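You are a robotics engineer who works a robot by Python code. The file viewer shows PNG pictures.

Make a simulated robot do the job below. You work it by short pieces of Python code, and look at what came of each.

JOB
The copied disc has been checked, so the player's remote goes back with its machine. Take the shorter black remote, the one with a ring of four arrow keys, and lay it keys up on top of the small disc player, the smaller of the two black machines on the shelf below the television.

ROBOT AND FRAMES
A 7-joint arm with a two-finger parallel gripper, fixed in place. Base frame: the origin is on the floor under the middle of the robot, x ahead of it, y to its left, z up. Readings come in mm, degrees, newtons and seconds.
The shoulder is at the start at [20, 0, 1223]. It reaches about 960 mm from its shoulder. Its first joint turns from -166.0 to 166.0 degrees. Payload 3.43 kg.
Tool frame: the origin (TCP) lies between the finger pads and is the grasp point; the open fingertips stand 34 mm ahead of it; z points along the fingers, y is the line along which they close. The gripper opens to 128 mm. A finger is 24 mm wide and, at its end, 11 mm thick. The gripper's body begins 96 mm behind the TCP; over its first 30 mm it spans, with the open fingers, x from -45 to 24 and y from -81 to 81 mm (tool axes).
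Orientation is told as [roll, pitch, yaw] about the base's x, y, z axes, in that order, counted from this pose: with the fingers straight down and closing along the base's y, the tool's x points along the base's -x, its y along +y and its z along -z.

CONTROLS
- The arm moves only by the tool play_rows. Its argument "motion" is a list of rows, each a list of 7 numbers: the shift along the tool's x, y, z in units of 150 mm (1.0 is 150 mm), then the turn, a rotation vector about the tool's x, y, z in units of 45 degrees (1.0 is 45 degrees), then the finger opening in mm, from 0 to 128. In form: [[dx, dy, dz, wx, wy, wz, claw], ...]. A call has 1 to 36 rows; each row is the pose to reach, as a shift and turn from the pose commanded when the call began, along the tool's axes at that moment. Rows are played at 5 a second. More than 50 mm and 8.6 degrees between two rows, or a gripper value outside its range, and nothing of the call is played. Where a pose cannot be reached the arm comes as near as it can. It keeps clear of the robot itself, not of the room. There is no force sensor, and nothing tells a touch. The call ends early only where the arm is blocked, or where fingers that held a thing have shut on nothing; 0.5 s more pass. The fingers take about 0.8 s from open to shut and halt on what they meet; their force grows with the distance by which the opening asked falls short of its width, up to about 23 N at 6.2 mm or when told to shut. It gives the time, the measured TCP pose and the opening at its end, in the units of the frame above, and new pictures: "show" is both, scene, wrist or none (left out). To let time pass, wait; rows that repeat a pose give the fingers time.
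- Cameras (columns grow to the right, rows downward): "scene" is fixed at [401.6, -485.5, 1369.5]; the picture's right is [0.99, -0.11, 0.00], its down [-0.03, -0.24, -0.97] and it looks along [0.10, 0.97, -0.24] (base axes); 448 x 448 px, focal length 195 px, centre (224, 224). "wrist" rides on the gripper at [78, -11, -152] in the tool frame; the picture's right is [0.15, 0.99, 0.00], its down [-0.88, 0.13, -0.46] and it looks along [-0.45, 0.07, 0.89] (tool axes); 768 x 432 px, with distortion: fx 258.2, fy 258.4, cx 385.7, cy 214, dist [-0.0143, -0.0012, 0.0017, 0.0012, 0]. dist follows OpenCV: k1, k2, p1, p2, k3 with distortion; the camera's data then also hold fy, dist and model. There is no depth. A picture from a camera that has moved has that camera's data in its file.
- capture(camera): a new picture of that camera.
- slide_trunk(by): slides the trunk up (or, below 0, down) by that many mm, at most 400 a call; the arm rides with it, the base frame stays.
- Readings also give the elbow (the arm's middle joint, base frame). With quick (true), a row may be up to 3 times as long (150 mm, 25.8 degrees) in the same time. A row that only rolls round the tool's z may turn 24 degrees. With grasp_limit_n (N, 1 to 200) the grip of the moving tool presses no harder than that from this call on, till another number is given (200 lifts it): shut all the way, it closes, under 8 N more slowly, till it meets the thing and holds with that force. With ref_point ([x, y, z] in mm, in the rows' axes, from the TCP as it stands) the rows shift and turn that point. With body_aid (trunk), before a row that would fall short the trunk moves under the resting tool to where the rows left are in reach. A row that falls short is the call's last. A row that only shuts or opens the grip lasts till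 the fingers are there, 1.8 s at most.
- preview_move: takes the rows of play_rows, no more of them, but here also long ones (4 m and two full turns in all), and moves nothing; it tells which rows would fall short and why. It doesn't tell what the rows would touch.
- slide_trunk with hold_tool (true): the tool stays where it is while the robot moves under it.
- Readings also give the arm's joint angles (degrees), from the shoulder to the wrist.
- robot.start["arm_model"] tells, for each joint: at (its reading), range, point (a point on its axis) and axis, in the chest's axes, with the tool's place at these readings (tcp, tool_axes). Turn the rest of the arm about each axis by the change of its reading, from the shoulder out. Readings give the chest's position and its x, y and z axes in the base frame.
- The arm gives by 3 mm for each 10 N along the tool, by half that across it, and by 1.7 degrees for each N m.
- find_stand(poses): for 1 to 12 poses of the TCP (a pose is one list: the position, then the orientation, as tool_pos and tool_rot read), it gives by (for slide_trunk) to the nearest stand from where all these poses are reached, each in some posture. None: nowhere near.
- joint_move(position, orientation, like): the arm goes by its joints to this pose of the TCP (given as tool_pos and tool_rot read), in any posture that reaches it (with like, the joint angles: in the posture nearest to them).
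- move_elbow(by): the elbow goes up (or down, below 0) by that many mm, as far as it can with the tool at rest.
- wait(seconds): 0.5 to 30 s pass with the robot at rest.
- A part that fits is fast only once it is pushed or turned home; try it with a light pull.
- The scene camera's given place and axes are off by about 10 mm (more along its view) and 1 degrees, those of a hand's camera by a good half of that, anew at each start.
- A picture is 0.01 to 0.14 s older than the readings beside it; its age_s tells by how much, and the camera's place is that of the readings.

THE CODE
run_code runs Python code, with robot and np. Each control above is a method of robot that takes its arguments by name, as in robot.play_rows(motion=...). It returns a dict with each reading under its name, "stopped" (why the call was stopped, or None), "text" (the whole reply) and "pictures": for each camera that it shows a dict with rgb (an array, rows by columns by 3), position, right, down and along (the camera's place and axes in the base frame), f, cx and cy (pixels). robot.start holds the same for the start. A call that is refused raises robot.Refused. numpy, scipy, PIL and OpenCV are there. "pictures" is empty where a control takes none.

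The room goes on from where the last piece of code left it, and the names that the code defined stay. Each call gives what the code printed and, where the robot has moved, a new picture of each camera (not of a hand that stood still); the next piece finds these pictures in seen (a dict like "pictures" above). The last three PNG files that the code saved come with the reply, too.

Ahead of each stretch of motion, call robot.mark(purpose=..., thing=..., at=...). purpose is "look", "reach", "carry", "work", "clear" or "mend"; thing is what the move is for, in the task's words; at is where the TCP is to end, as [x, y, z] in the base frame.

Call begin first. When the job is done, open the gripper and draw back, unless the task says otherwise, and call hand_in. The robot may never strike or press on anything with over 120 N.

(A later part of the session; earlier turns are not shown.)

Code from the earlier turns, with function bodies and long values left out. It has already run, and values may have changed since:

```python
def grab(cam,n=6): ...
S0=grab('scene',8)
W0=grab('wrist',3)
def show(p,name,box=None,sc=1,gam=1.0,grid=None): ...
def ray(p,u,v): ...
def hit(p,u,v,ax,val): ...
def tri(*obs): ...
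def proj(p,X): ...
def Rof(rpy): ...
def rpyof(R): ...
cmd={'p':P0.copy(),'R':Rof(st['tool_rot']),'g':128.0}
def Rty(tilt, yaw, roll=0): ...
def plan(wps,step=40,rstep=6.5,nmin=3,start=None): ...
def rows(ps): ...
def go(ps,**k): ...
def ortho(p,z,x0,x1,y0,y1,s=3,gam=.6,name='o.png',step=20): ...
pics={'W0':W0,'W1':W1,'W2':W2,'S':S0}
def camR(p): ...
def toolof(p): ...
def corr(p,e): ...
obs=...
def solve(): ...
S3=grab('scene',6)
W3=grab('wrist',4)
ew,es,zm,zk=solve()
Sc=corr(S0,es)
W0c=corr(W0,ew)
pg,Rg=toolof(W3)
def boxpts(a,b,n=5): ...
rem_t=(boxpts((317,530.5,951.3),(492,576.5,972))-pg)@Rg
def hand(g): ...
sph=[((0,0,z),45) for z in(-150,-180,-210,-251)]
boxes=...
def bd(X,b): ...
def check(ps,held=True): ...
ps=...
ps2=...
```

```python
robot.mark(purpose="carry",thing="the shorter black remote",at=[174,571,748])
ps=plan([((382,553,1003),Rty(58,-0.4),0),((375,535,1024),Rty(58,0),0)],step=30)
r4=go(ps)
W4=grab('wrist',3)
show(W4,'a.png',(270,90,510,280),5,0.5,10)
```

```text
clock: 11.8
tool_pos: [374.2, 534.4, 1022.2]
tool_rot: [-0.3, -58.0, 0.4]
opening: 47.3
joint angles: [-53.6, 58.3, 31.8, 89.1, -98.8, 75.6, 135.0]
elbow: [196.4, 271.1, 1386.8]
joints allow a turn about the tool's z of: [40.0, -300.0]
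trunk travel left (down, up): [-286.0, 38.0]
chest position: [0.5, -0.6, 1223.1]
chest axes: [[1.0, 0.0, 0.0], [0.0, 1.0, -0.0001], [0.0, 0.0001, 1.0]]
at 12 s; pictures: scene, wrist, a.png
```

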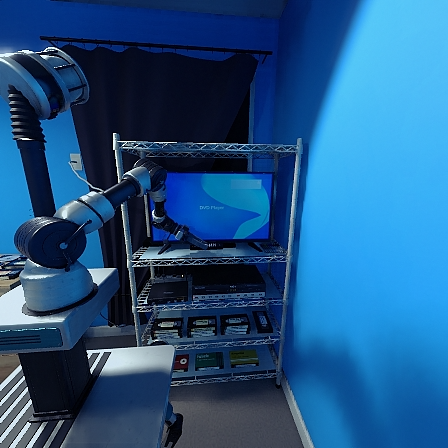

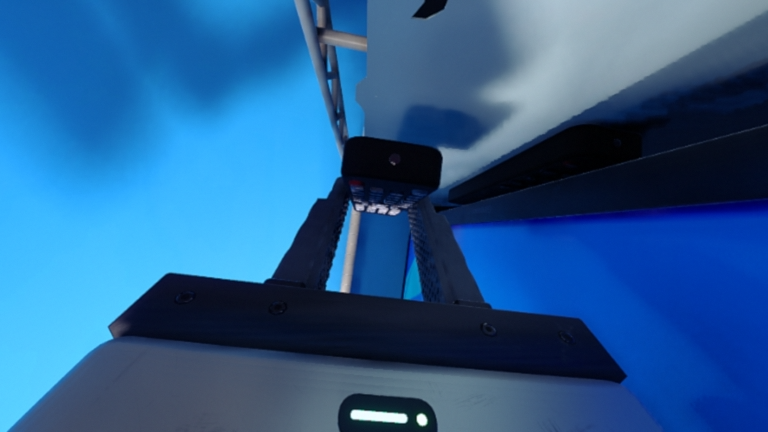

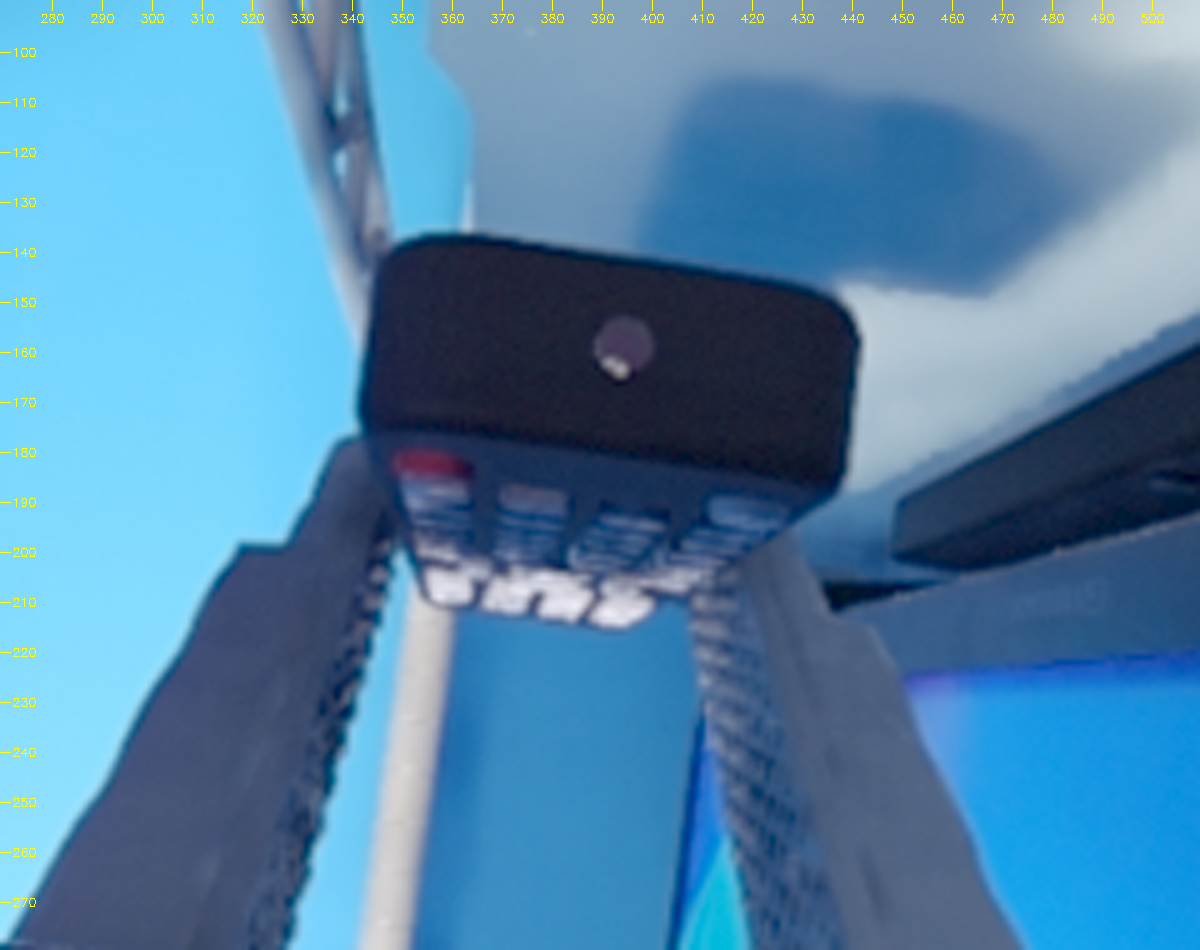

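```python
ps=plan([((348,465,1030),Rty(58,3),0),((303,402,997),Rty(58,12),0),((250,386,915),Rty(58,26),0),((207,408,836),Rty(58,39),0),((190,448,795),Rty(58,46),0)],step=36)
check(ps)
robot.mark(purpose="carry",thing="the shorter black remote",at=[174,571,748])
r5=go(ps)
S5=grab('scene',6);W5=grab('wrist',6)
show(W5,'a.png',None,2,0.5,50)
show(S5,'b.png',(90,190,250,330),7,0.6,10)
```

```text
['tvshelf', 'tv', 'post', 'vcr', 'player', 'plate', 'base']
[ 372.  525. 1026.] [  0. -58.   0.] wrist [ 159.  524. 1159.] [45, 41, 103, 201, 278, 306, 358]
[ 363.  500. 1030.] [ -0. -58.   1.] wrist [ 150.  496. 1163.] [49, 67, 94, 205, 281, 278, 347]
[ 349.  468. 1030.] [  0. -58.   3.] wrist [ 137.  458. 1163.] [50, 101, 84, 206, 282, 240, 332]
[ 333.  438. 1023.] [  0. -58.   6.] wrist [ 121.  417. 1156.] [44, 134, 84, 200, 278, 198, 313]
[ 314.  413. 1008.] [  0. -58.  10.] wrist [ 104.  377. 1141.] [42, 164, 98, 189, 268, 154, 289]
[294. 395. 986.] [  0. -58.  14.] wrist [  88.  344. 1119.] [42, 184, 116, 170, 247, 116, 263]
[276. 387. 959.] [  0. -58.  19.] wrist [  74.  318. 1092.] [41, 187, 133, 144, 221, 85, 233]
[258. 386. 928.] [  0. -58.  24.] wrist [  63.  299. 1061.] [35, 190, 145, 113, 192, 64, 202]
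[240. 388. 897.] [  0. -58.  29.] wrist [  53.  285. 1030.] [34, 195, 138, 80, 158, 50, 171]
[223. 394. 867.] [ -0. -58.  34.] wrist [  46.  275. 1000.] [55, 203, 132, 49, 122, 40, 142]
[208. 406. 839.] [  0. -58.  39.] wrist [ 42. 274. 972.] [67, 209, 123, 32, 91, 39, 119]
[198. 427. 814.] [  0. -58.  43.] wrist [ 41. 282. 947.] [53, 213, 107, 23, 66, 50, 104]
[192. 442. 800.] [  0. -58.  45.] wrist [ 42. 291. 933.] [47, 209, 97, 29, 52, 63, 90]
[190. 448. 795.] [  0. -58.  46.] wrist [ 42. 295. 928.] [46, 207, 92, 32, 47, 68, 84]
clock: 15.2
tool_pos: [189.4, 446.0, 792.0]
tool_rot: [-0.1, -57.8, 46.4]
opening: 47.3
joint angles: [-57.6, 82.0, 22.8, 120.1, -156.1, 85.4, 165.2]
elbow: [203.8, 313.4, 1242.3]
joints allow a turn about the tool's z of: [20.0, -140.0]
trunk travel left (down, up): [-286.0, 38.0]
chest position: [0.5, -0.7, 1222.8]
chest axes: [[1.0, 0.0, 0.0], [0.0, 1.0, 0.0], [0.0, 0.0, 1.0]]
at 15 s; pictures: scene, wrist, a.png, b.png
```

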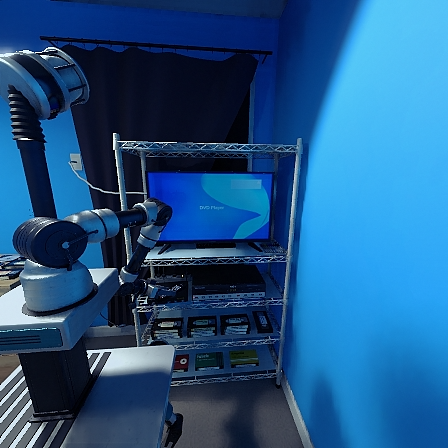

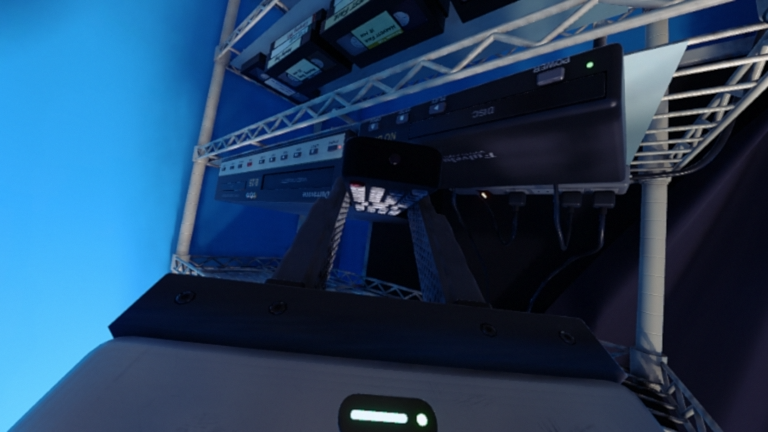

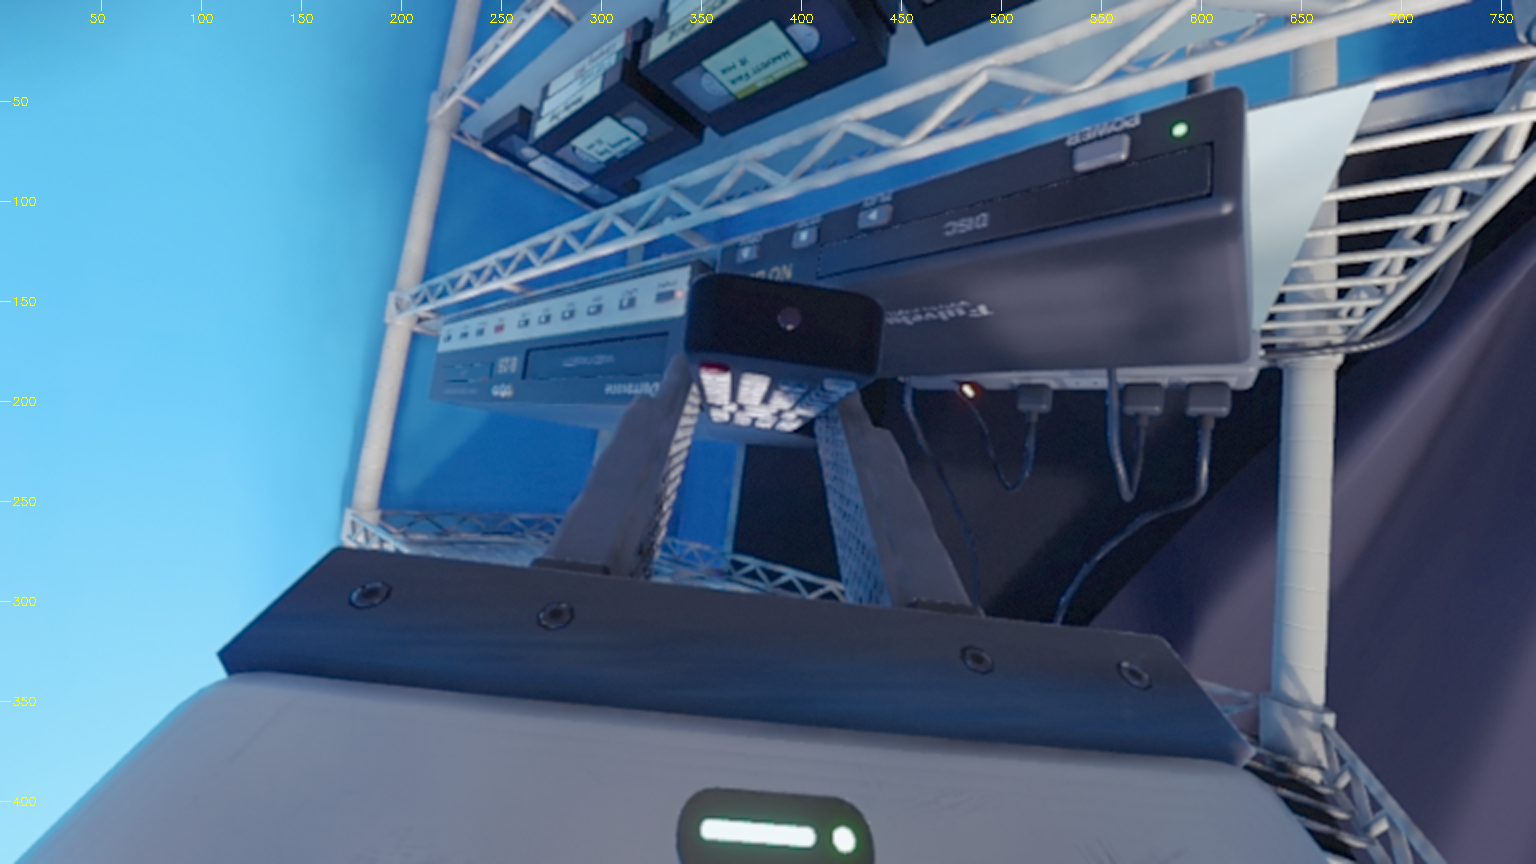

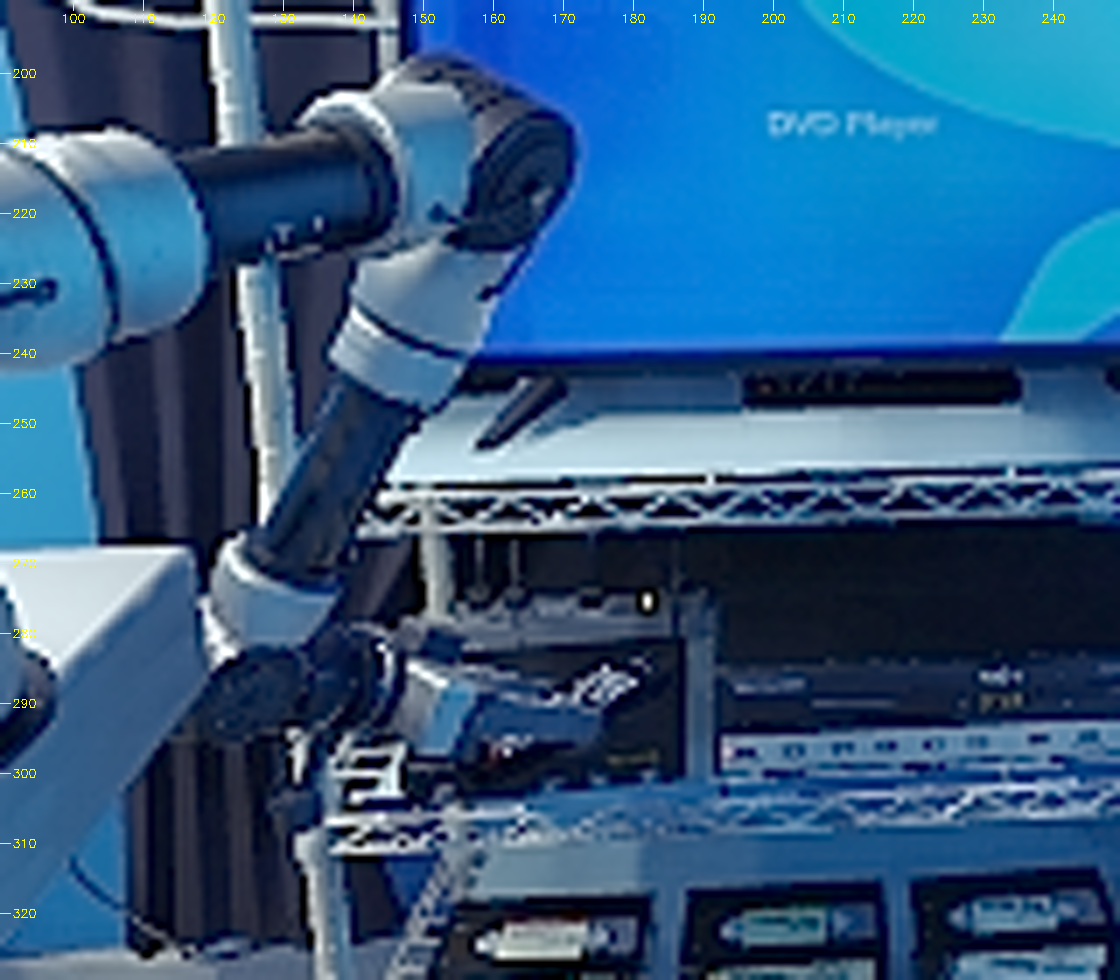

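```python
show(W5,'a.png',(520,20,710,215),6,0.5,10)
show(W5,'b.png',(330,90,530,225),7,0.5,10)
W5c=corr(W5,ew)
print(toolof(W5)[0],rpyof(toolof(W5)[1]))
print('mat corner',tri((W5c,687.5,41),(W0c,356.5,161.5)))
print('pl bl',tri((W5c,622,179),(W0c,412,183)),tri((W5c,622,179),(Sc,152.5,283)))
print('pl fl',tri((W5c,617,104),(Sc,146.5,299)))
print('logo',tri((W5c,495,155),(Sc,163,292.3)))
print('power',tri((W5c,550,76),(Sc,153,303)))
print('lamp',tri((W5c,483.5,194),(Sc,182,275.4)))
ortho(W5c,718,20,330,460,720,4,0.5)
```

```text
[189.72 446.14 791.95] [ -0.25 -57.86  46.39]
mat corner (array([ 36.5, 516.1, 673.6]), [0.4, 0.4])
pl bl (array([ 56.1, 661.2, 717.3]), [2.3, 2.3]) (array([ 52.3, 681.3, 711.5]), [0.4, 0.4])
pl fl (array([ 66.8, 496.8, 717.1]), [2.2, 2.2])
logo (array([146.7, 545.6, 722.6]), [2.4, 2.4])
power (array([100.6, 490.4, 694. ]), [2.0, 2.0])
lamp (array([230.4, 770.8, 708.2]), [0.9, 0.9])
at 15 s; pictures: a.png, b.png, o.png
```

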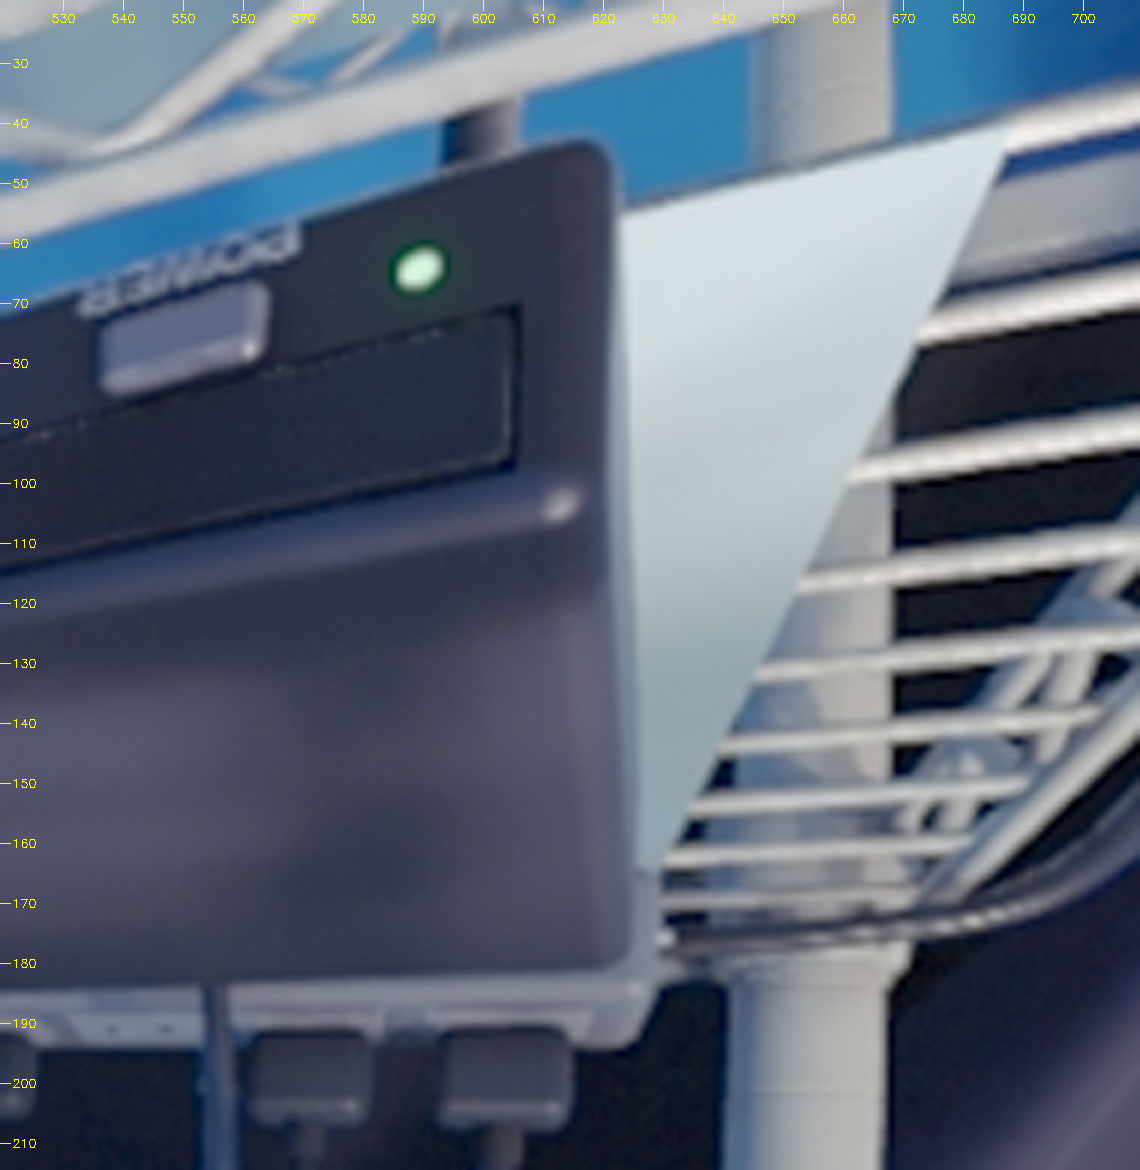

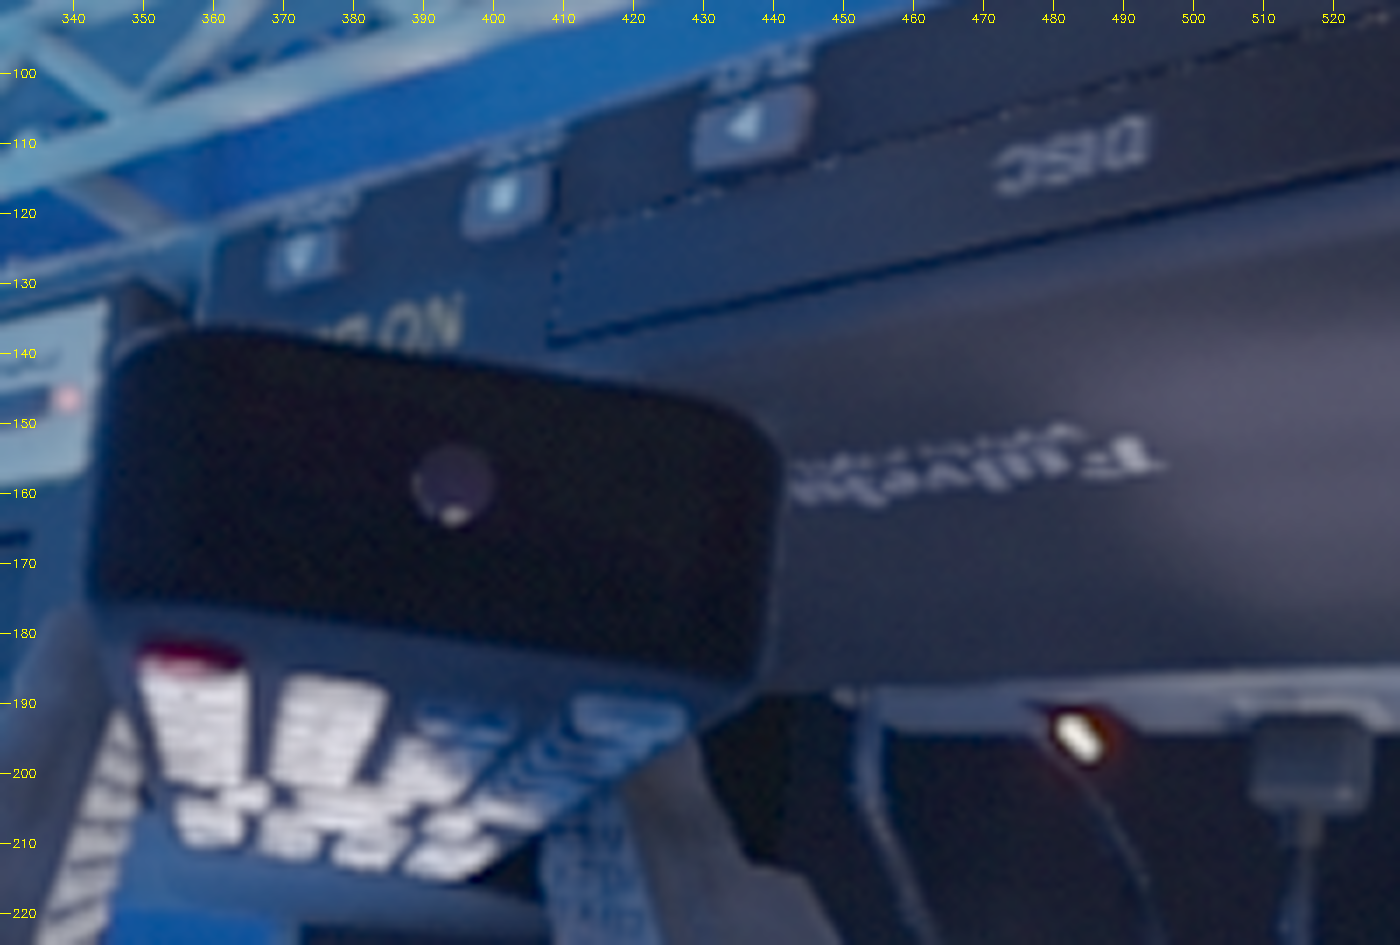

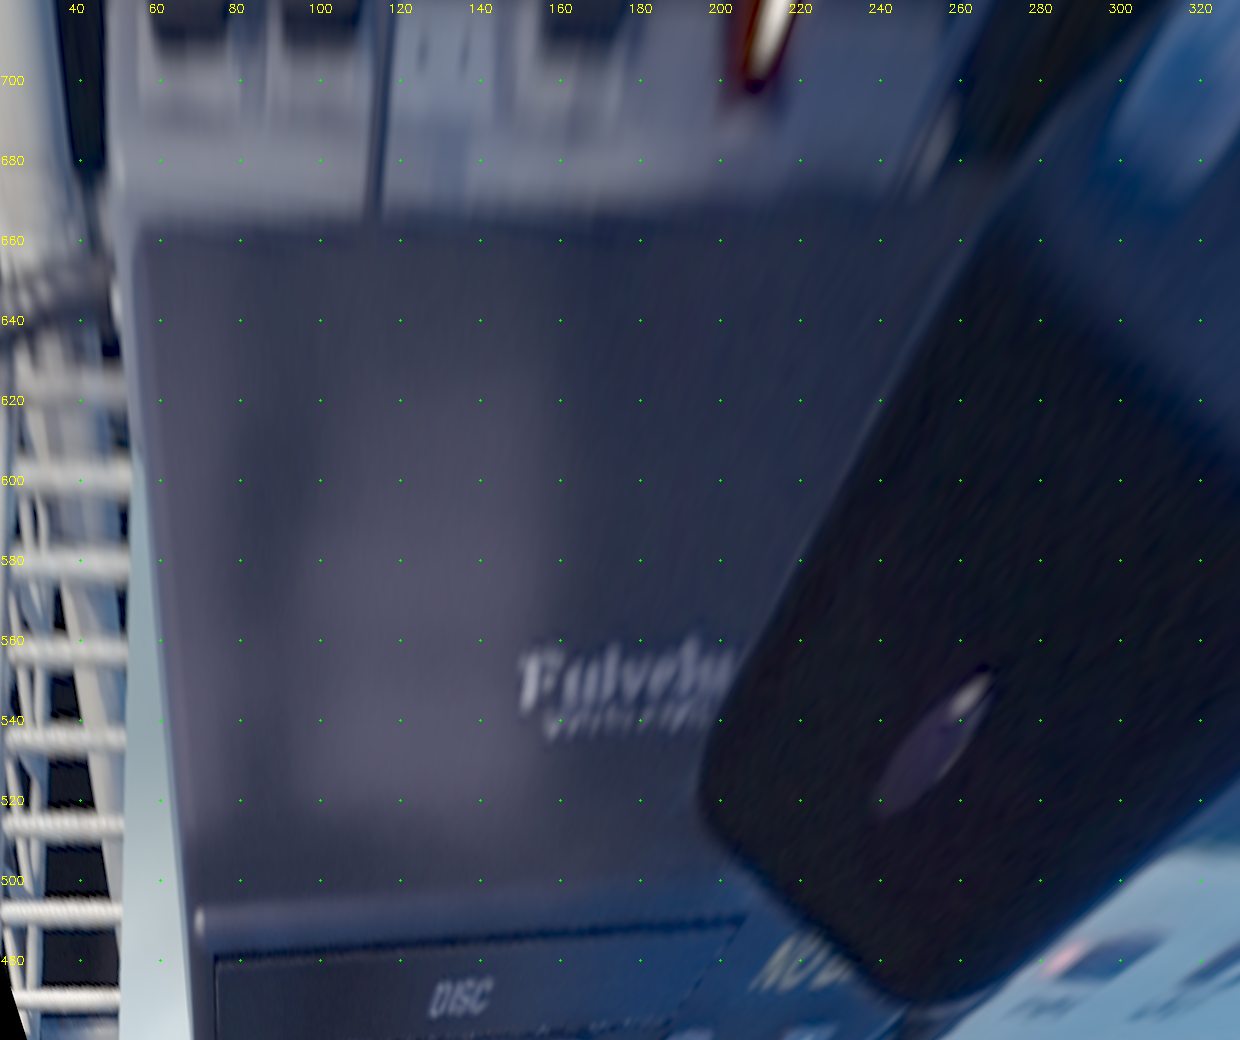

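```python
ps=plan([((180,518,773),Rty(58,48.5),0),((173.5,571,762),Rty(58,48.5),0)],step=28)
check(ps)
pv=robot.preview_move(motion=rows(ps+[(np.array([173.5,573,747.]),Rty(58,48.5),0.)]))['text'];print(pv)
if 'every row' in pv:
    robot.mark(purpose="carry",thing="the shorter black remote",at=[173,571,747])
    r6=go(ps)
    S6=grab('scene',6);W6=grab('wrist',6)
    show(W6,'a.png',(260,0,520,180),6,0.5,10)
    show(S6,'b.png',(90,190,250,330),7,0.6,10)
    print(toolof(W6)[0],rpyof(toolof(W6)[1]))
```

```text
['tvshelf', 'tv', 'post', 'vcr', 'player', 'plate', 'base']
[189. 456. 792.] [  0. -58.  46.] wrist [ 42. 302. 925.] [42, 203, 87, 33, 44, 75, 82]
[186. 475. 786.] [ -0. -58.  47.] wrist [ 42. 318. 919.] [36, 192, 74, 37, 37, 93, 80]
[183. 499. 778.] [  0. -58.  48.] wrist [ 41. 340. 911.] [30, 179, 57, 42, 30, 117, 85]
[179. 524. 771.] [ -0. -58.  49.] wrist [ 38. 365. 904.] [36, 167, 44, 45, 23, 142, 95]
[176. 549. 766.] [ -0. -58.  49.] wrist [ 35. 390. 899.] [27, 155, 36, 49, 17, 167, 108]
[174. 565. 763.] [ -0. -58.  49.] wrist [ 33. 406. 896.] [19, 148, 25, 50, 14, 183, 117]
[174. 571. 762.] [ -0. -58.  49.] wrist [ 32. 412. 895.] [17, 146, 20, 51, 13, 189, 121]
every row is in reach
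clock: 17.0
tool_pos: [172.9, 570.3, 759.9]
tool_rot: [-0.4, -58.0, 49.0]
opening: 47.3
joint angles: [-64.2, 86.5, 25.8, 96.9, -150.9, 71.1, 154.8]
elbow: [165.3, 330.9, 1208.4]
joints allow a turn about the tool's z of: [30.0, -150.0]
trunk travel left (down, up): [-286.0, 38.0]
chest position: [0.1, -0.1, 1220.1]
chest axes: [[1.0, 0.0, 0.0], [0.0, 1.0, -0.0001], [0.0, 0.0001, 1.0]]
[172.42 570.57 760.32] [ -0.48 -57.96  48.86]
at 17 s; pictures: scene, wrist, a.png, b.png
```

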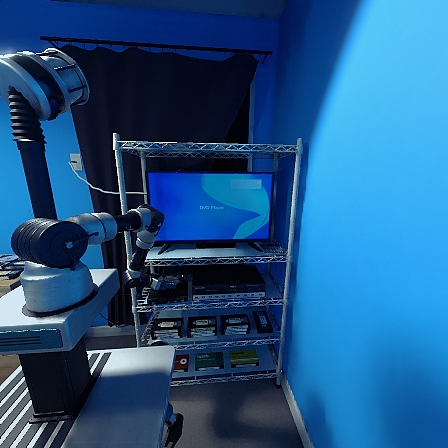

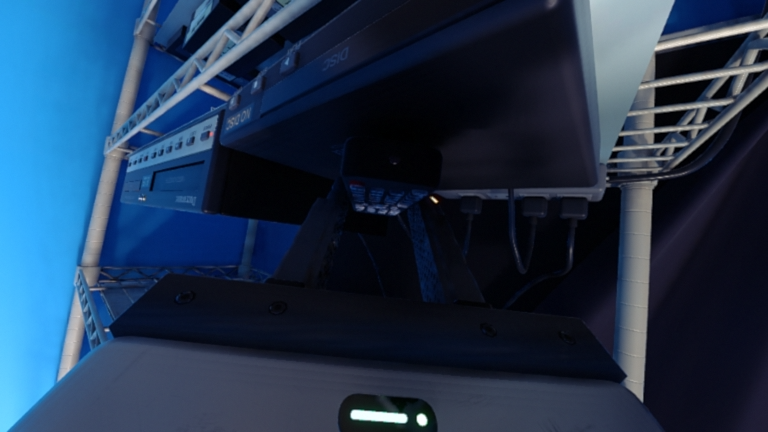

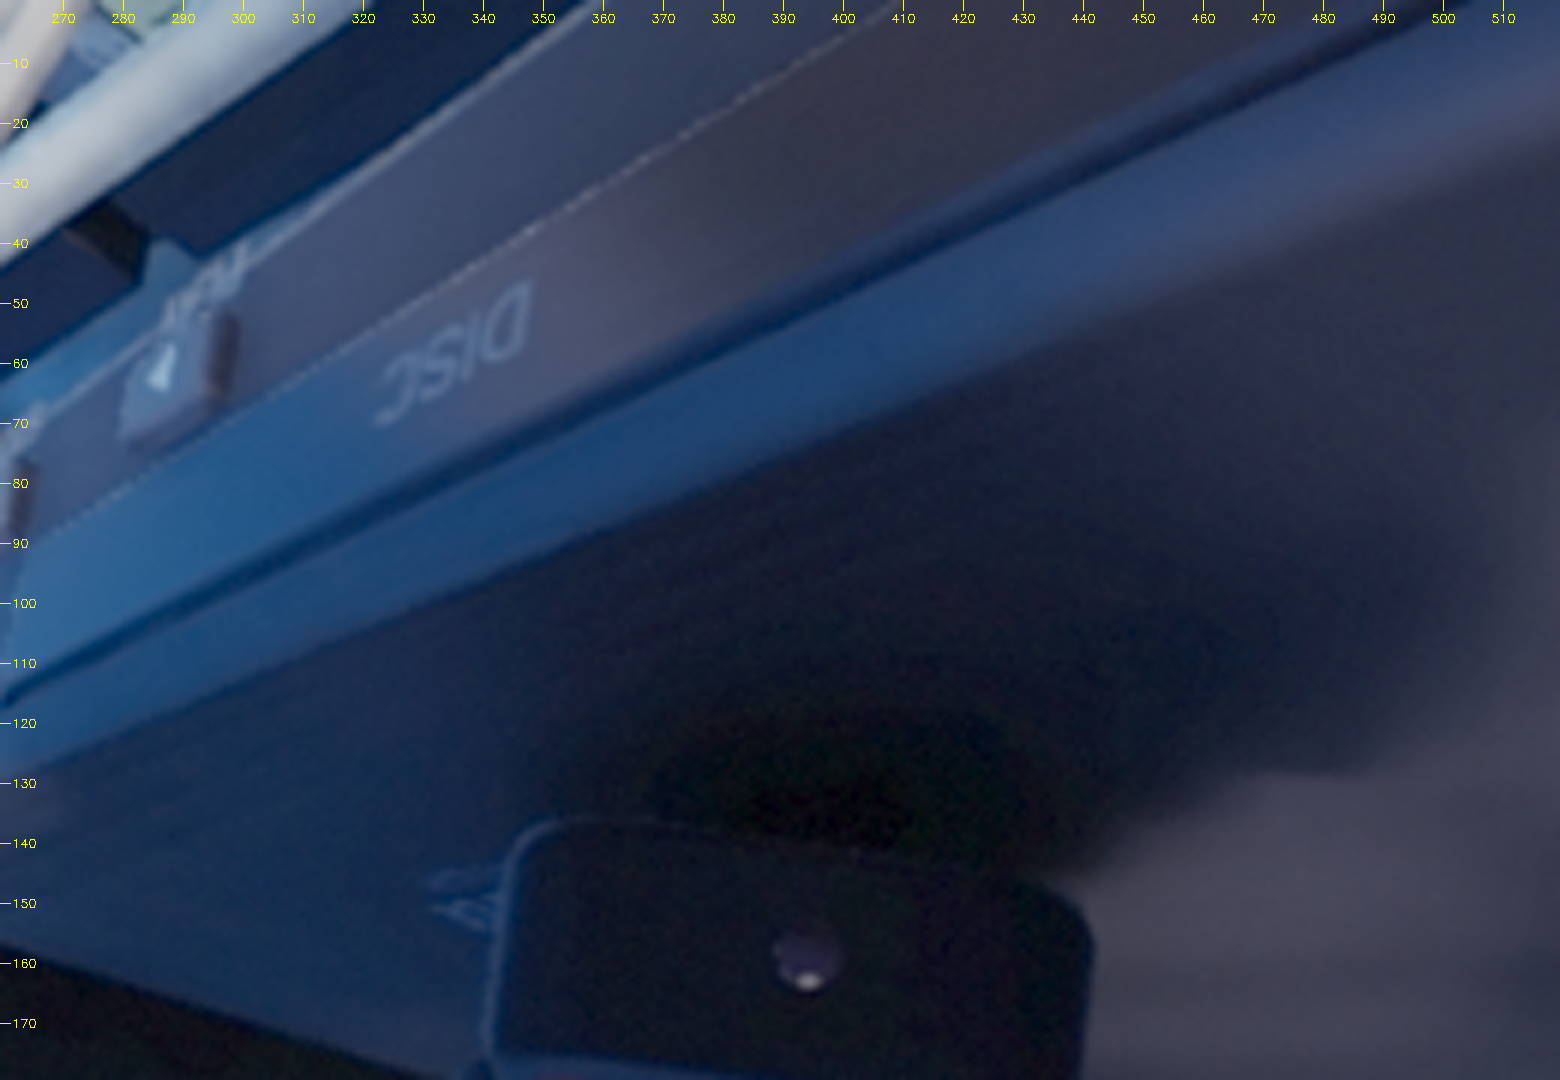

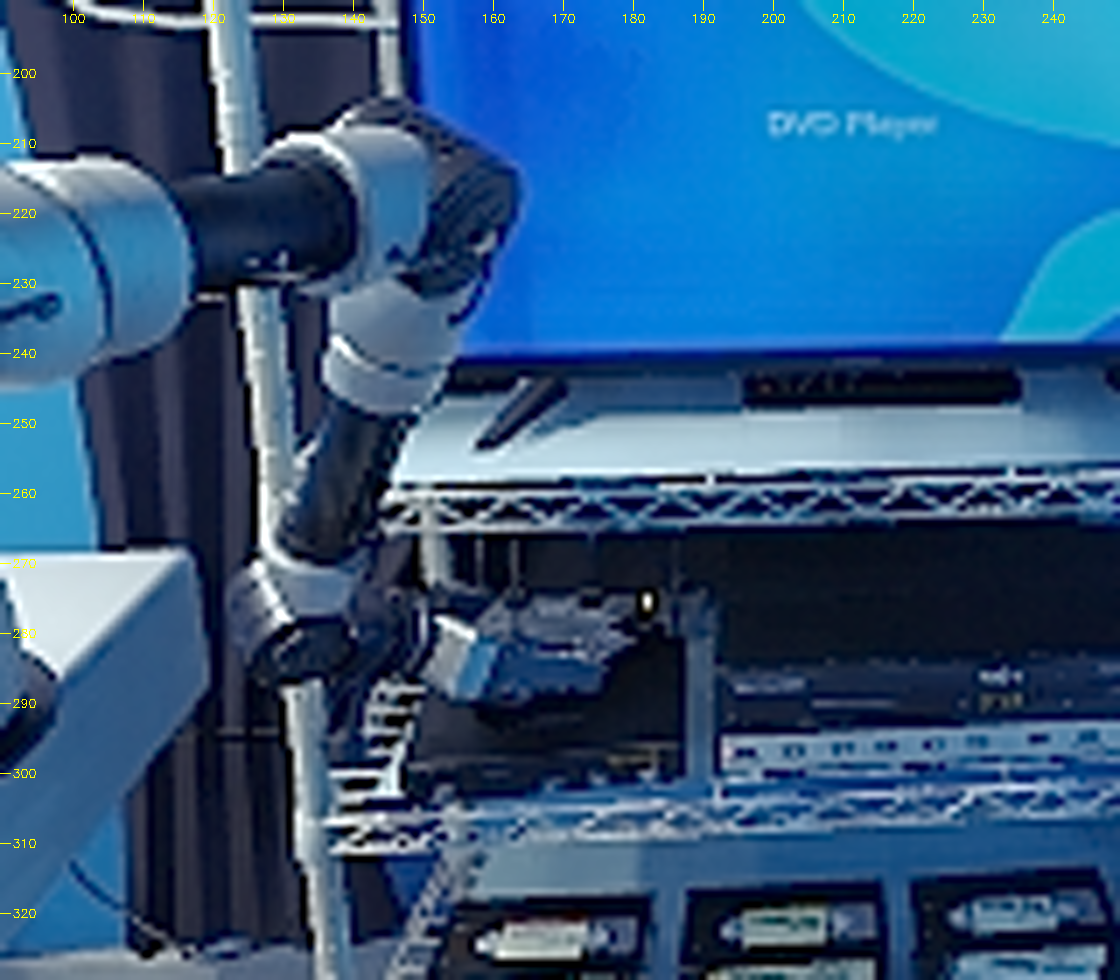

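```python
W6c=corr(W6,ew)
show(W6,'a.png',(500,0,680,235),5,0.5,10)
show(W6,'b.png',(190,60,350,200),7,0.45,10)
print('play',tri((W5c,436.3,107.4),(W6c,286.6,61.5)))
print('D',tri((W5c,493.5,106.3),(W6c,348,46.7)))
print('tray tr',tri((W5c,408.2,138.8),(W6c,260.5,117)))
print('corner',tri((W5c,613,103.3),(W6c,550,4)))
print('bl',tri((W5c,623,180),(W6c,596,186)))
print('lamp',tri((W5c,483.5,195),(W6c,434,199)))
print('led',tri((W5c,339.2,146.4),(W6c,212.5,134)))
for z in (715,717,719,721):
    print(z,'back',[hit(W5c,*uv,2,z)[:2] for uv in [(600,181.7),(470,187)]],[hit(W6c,*uv,2,z)[:2] for uv in [(580,187),(450,189.5)]],'right',[hit(W6c,*uv,2,z)[:2] for uv in [(260,156.5),(333,179)]])
```

```text
play (array([183.8, 494.4, 693. ]), [1.0, 1.0])
D (array([135.8, 491.8, 704.7]), [1.2, 1.2])
tray tr (array([212.9, 500. , 714.1]), [0.9, 0.9])
corner (array([ 70.7, 495.5, 715.3]), [1.2, 1.2])
bl (array([ 59.2, 568.3, 741.7]), [0.5, 0.5])
lamp (array([224.6, 752.4, 713.3]), [0.2, 0.2])
led (array([326.3, 513. , 701.7]), [1.1, 1.1])
715 back [array([ 71.41, 675.77]), array([223.01, 684.97])] [array([ 63.74, 684.76]), array([175.63, 689.67])] right [array([301.24, 546.1 ]), array([293.43, 629.28])]
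717 back [array([ 71.53, 667.84]), array([219.81, 676.84])] [array([ 63.78, 676.31]), array([171.91, 681.05])] right [array([293.31, 542.31]), array([285.76, 622.69])]
719 back [array([ 71.65, 659.9 ]), array([216.62, 668.71])] [array([ 63.82, 667.86]), array([168.19, 672.43])] right [array([285.37, 538.51]), array([278.08, 616.1 ])]
721 back [array([ 71.77, 651.97]), array([213.42, 660.57])] [array([ 63.86, 659.41]), array([164.47, 663.82])] right [array([277.44, 534.72]), array([270.41, 609.51])]
at 17 s; pictures: a.png, b.png
```

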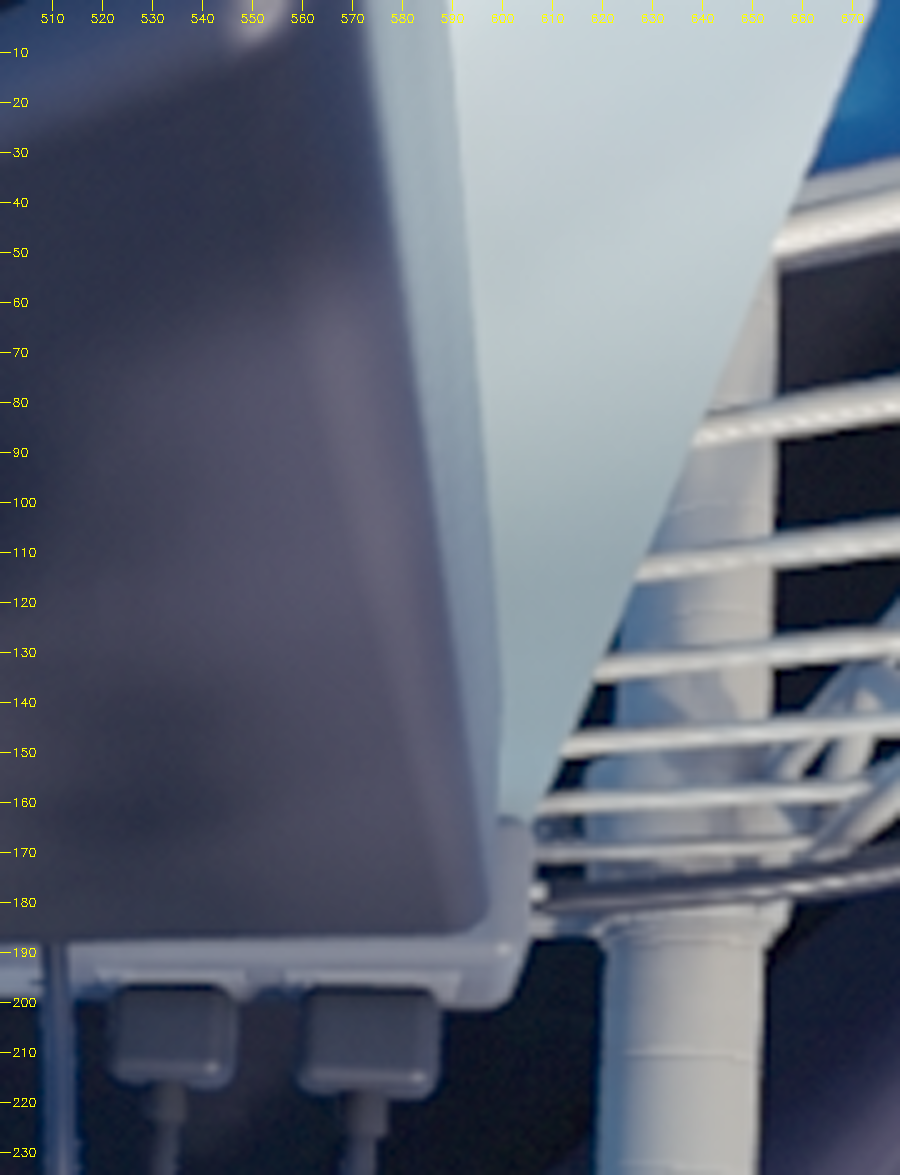

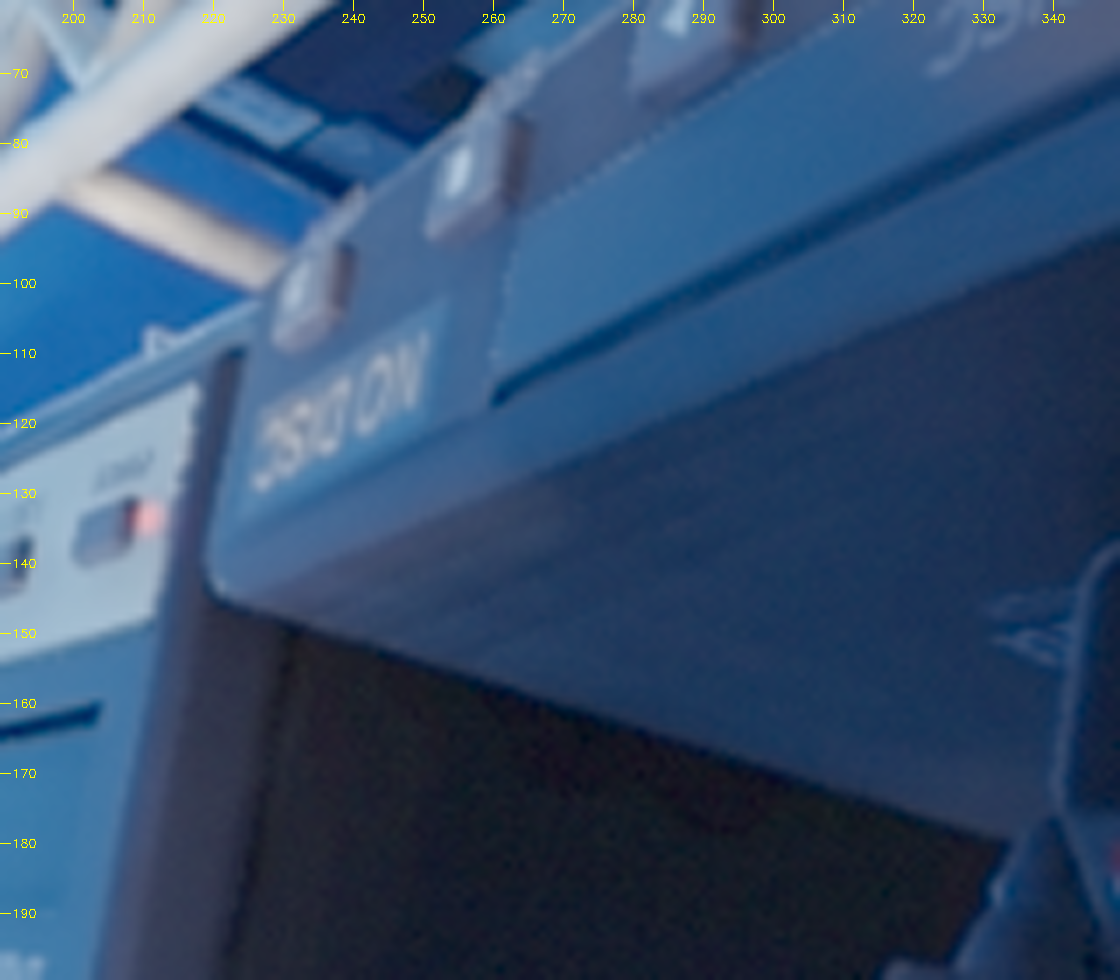

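```python
ps=plan([((173.5,571,748.6),Rty(58,48.5),0)],step=10)
robot.mark(purpose="carry",thing="the shorter black remote",at=[173,571,747])
r7=go(ps)
W7=grab('wrist',8)
print(toolof(W7)[0],rpyof(toolof(W7)[1]))
show(np.vstack([W6['rgb'][100:230,290:490],W7['rgb'][100:230,290:490]]),'a.png',None,5,0.4,10)
```

```text
clock: 18.2
tool_pos: [172.9, 570.7, 750.4]
tool_rot: [0.3, -58.0, 48.3]
opening: 47.3
joint angles: [-64.2, 88.0, 25.5, 95.3, -151.8, 70.6, 155.3]
elbow: [167.0, 331.0, 1198.3]
joints allow a turn about the tool's z of: [30.0, -150.0]
trunk travel left (down, up): [-286.0, 38.0]
chest position: [0.6, 1.0, 1220.4]
chest axes: [[1.0, 0.0, 0.0001], [0.0, 1.0, 0.0006], [-0.0001, -0.0006, 1.0]]
[173.   571.87 750.73] [  0.17 -58.    48.37]
at 18 s; pictures: scene, wrist, a.png
```

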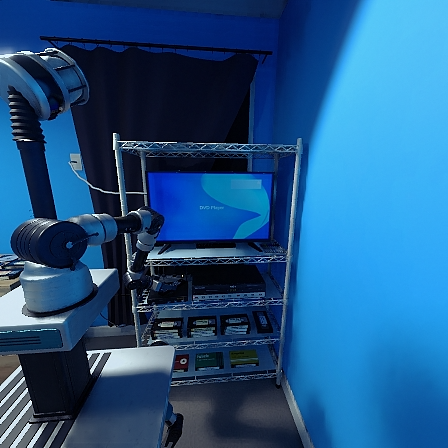

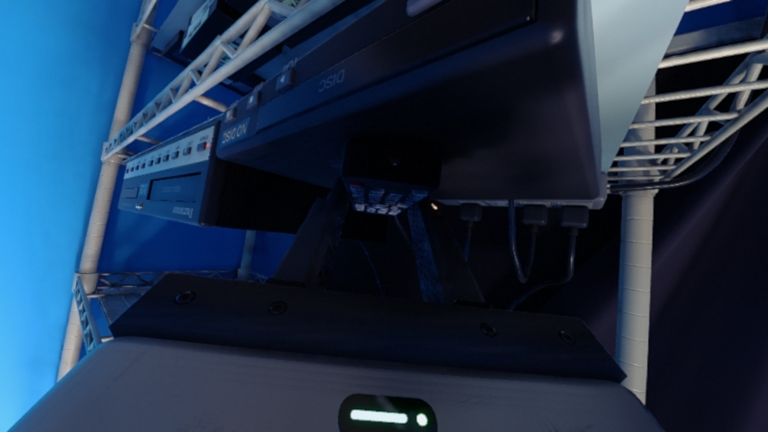

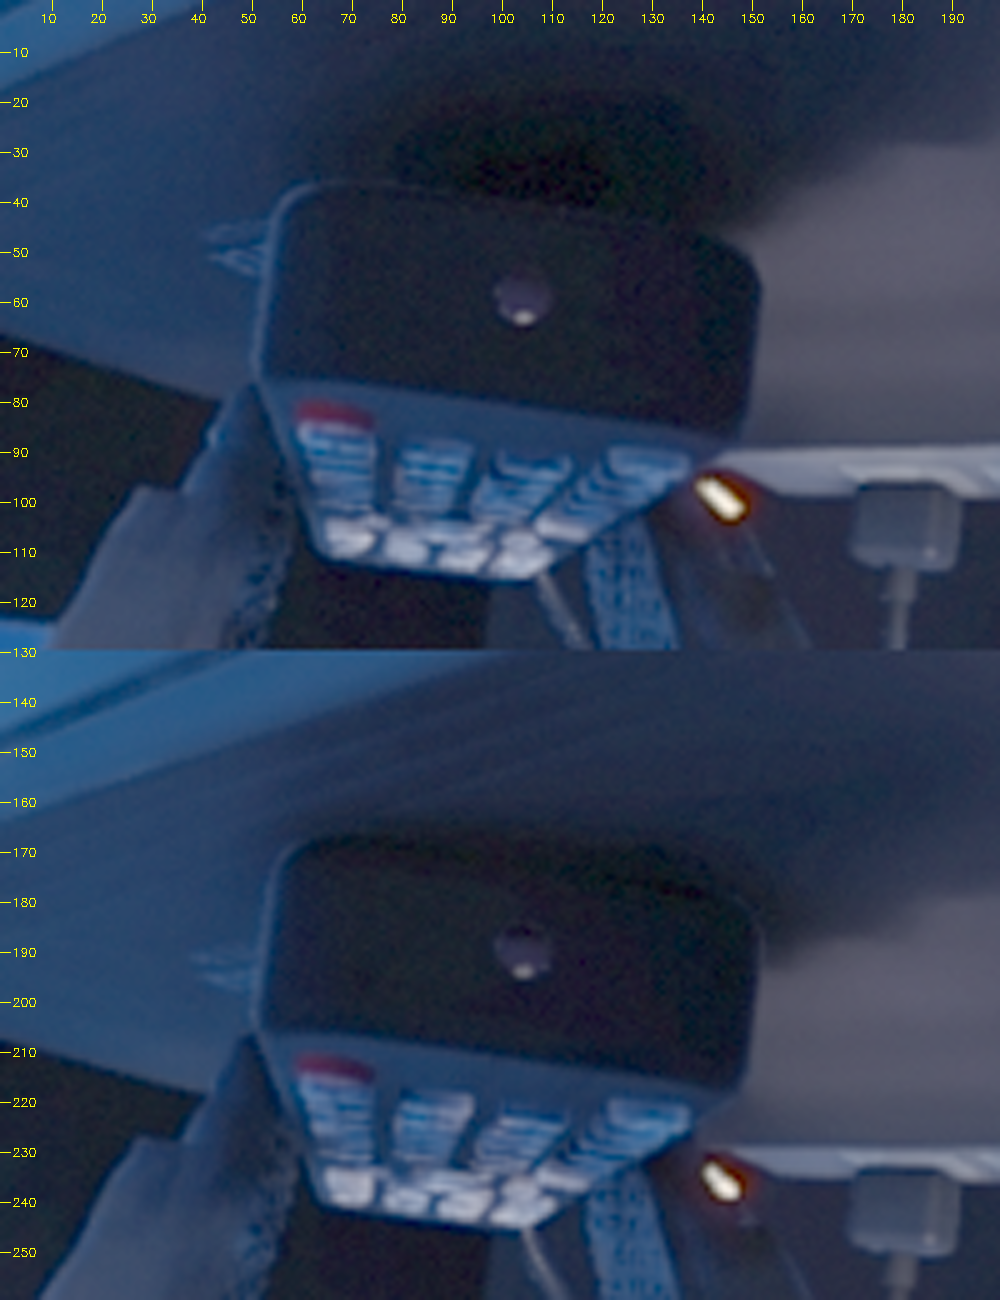

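```python
p,R=cmd['p'],cmd['R']
ps=[(p,R,70.0)]+plan([((165,556,768),Rty(58,48.5),70),((160,525,783),Rty(58,48.5),72),((175,465,800),Rty(58,46),76),((200,405,820),Rty(58,40),80)],step=28,start=dict(p=p,R=R,g=70.))
p7,R7=toolof(W7); remw=p7+((boxpts((317,530.5,951.3),(492,576.5,972),16)-pg)@Rg)@R7.T
from scipy.spatial import cKDTree
T=cKDTree(remw)
print([round(T.query(q+hand(g)@Q.T)[0].min(),1) for q,Q,g in ps])
check(ps,False)
print(robot.preview_move(motion=rows(ps))['text'])
```

```text
[np.float64(11.2), np.float64(10.5), np.float64(6.9), np.float64(12.1), np.float64(20.8), np.float64(27.4), np.float64(36.1), np.float64(54.1), np.float64(68.5), np.float64(74.2)]
['tvshelf', 'tv', 'post', 'vcr', 'player', 'plate', 'base']
[174. 571. 749.] [ -0. -58.  49.] wrist [ 32. 412. 882.] [26, 157, 20, 78, 1, 194, 114]
[170. 566. 756.] [  0. -58.  48.] wrist [ 29. 407. 889.] [24, 154, 21, 81, 9, 187, 114]
[164. 553. 771.] [ -0. -58.  49.] wrist [ 23. 393. 904.] [21, 150, 25, 88, 23, 169, 113]
[160. 528. 782.] [ -0. -58.  49.] wrist [ 19. 368. 915.] [25, 157, 24, 91, 35, 141, 106]
[163. 501. 790.] [  0. -58.  48.] wrist [ 21. 343. 923.] [18, 170, 40, 87, 43, 115, 96]
[171. 475. 797.] [  0. -58.  47.] wrist [ 25. 320. 930.] [26, 184, 61, 85, 50, 91, 91]
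[181. 450. 805.] [  0. -58.  45.] wrist [ 30. 300. 938.] [38, 200, 83, 91, 57, 69, 94]
[191. 426. 813.] [  0. -58.  43.] wrist [ 34. 282. 946.] [55, 215, 104, 103, 67, 50, 102]
[198. 411. 818.] [  0. -58.  41.] wrist [ 36. 272. 951.] [66, 224, 116, 113, 76, 39, 107]
[200. 405. 820.] [  0. -58.  40.] wrist [ 37. 268. 953.] [71, 227, 121, 117, 80, 35, 109]
every row is in reach
at 18 s; pictures: scene, wrist
```

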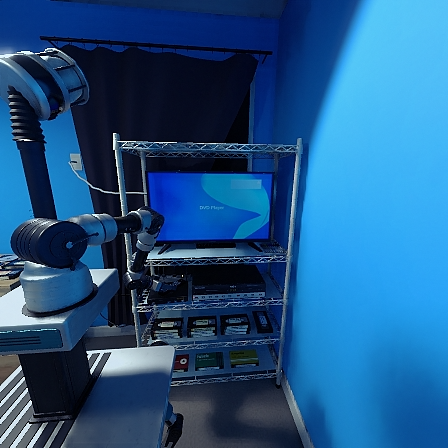

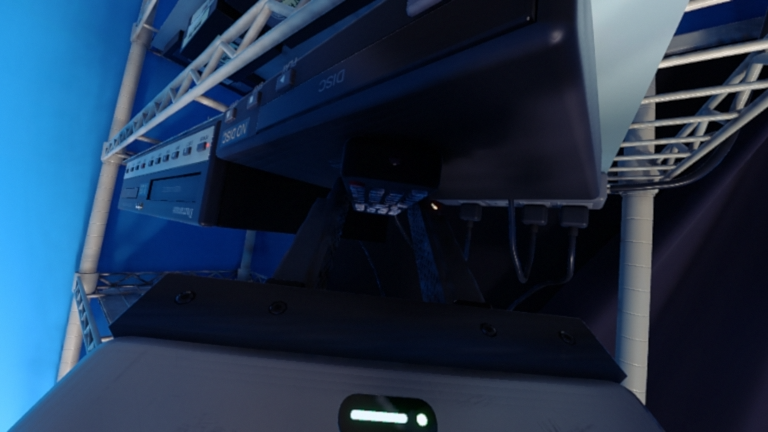

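```python
p=cmd['p']+[0,0,2.5]
ps=[(p,R,0.0),(p,R,74.0)]+plan([((164,558,768),Rty(58,48.5),74),((160,527,782),Rty(58,48.5),74),((178,468,797),Rty(58,46),80),((205,412,820),Rty(58,40),90)],step=28,start=dict(p=p,R=R,g=74.))
print([float(round(T.query(q+hand(g)@Q.T)[0].min(),1)) for q,Q,g in ps])
robot.mark(purpose="clear",thing="the shorter black remote",at=[205,412,820])
r8=go(ps)
S8=grab('scene',8);W8=grab('wrist',6)
show(W8['rgb'][::-1,::-1],'a.png',None,2,0.55)
show(np.vstack([S0['rgb'][225:325,120:300],S8['rgb'][225:325,120:300]]),'b.png',None,6,0.6)
ortho(corr(W8,ew),740,20,330,460,720,4,0.5)
```

```text
[1.3, 13.2, 13.4, 10.5, 11.6, 18.7, 24.6, 32.5, 50.5, 63.9, 69.2]
clock: 21.0
tool_pos: [203.6, 411.2, 818.3]
tool_rot: [0.1, -58.0, 39.9]
opening: 89.0
joint angles: [-55.1, 79.3, 24.1, 126.1, -151.6, 89.6, 168.3]
elbow: [212.9, 302.0, 1258.0]
joints allow a turn about the tool's z of: [20.0, -160.0]
trunk travel left (down, up): [-286.0, 38.0]
chest position: [0.2, 0.6, 1223.3]
chest axes: [[1.0, 0.0, 0.0], [0.0, 1.0, 0.0], [0.0, 0.0, 1.0]]
at 21 s; pictures: scene, wrist, a.png, b.png, o.png
```

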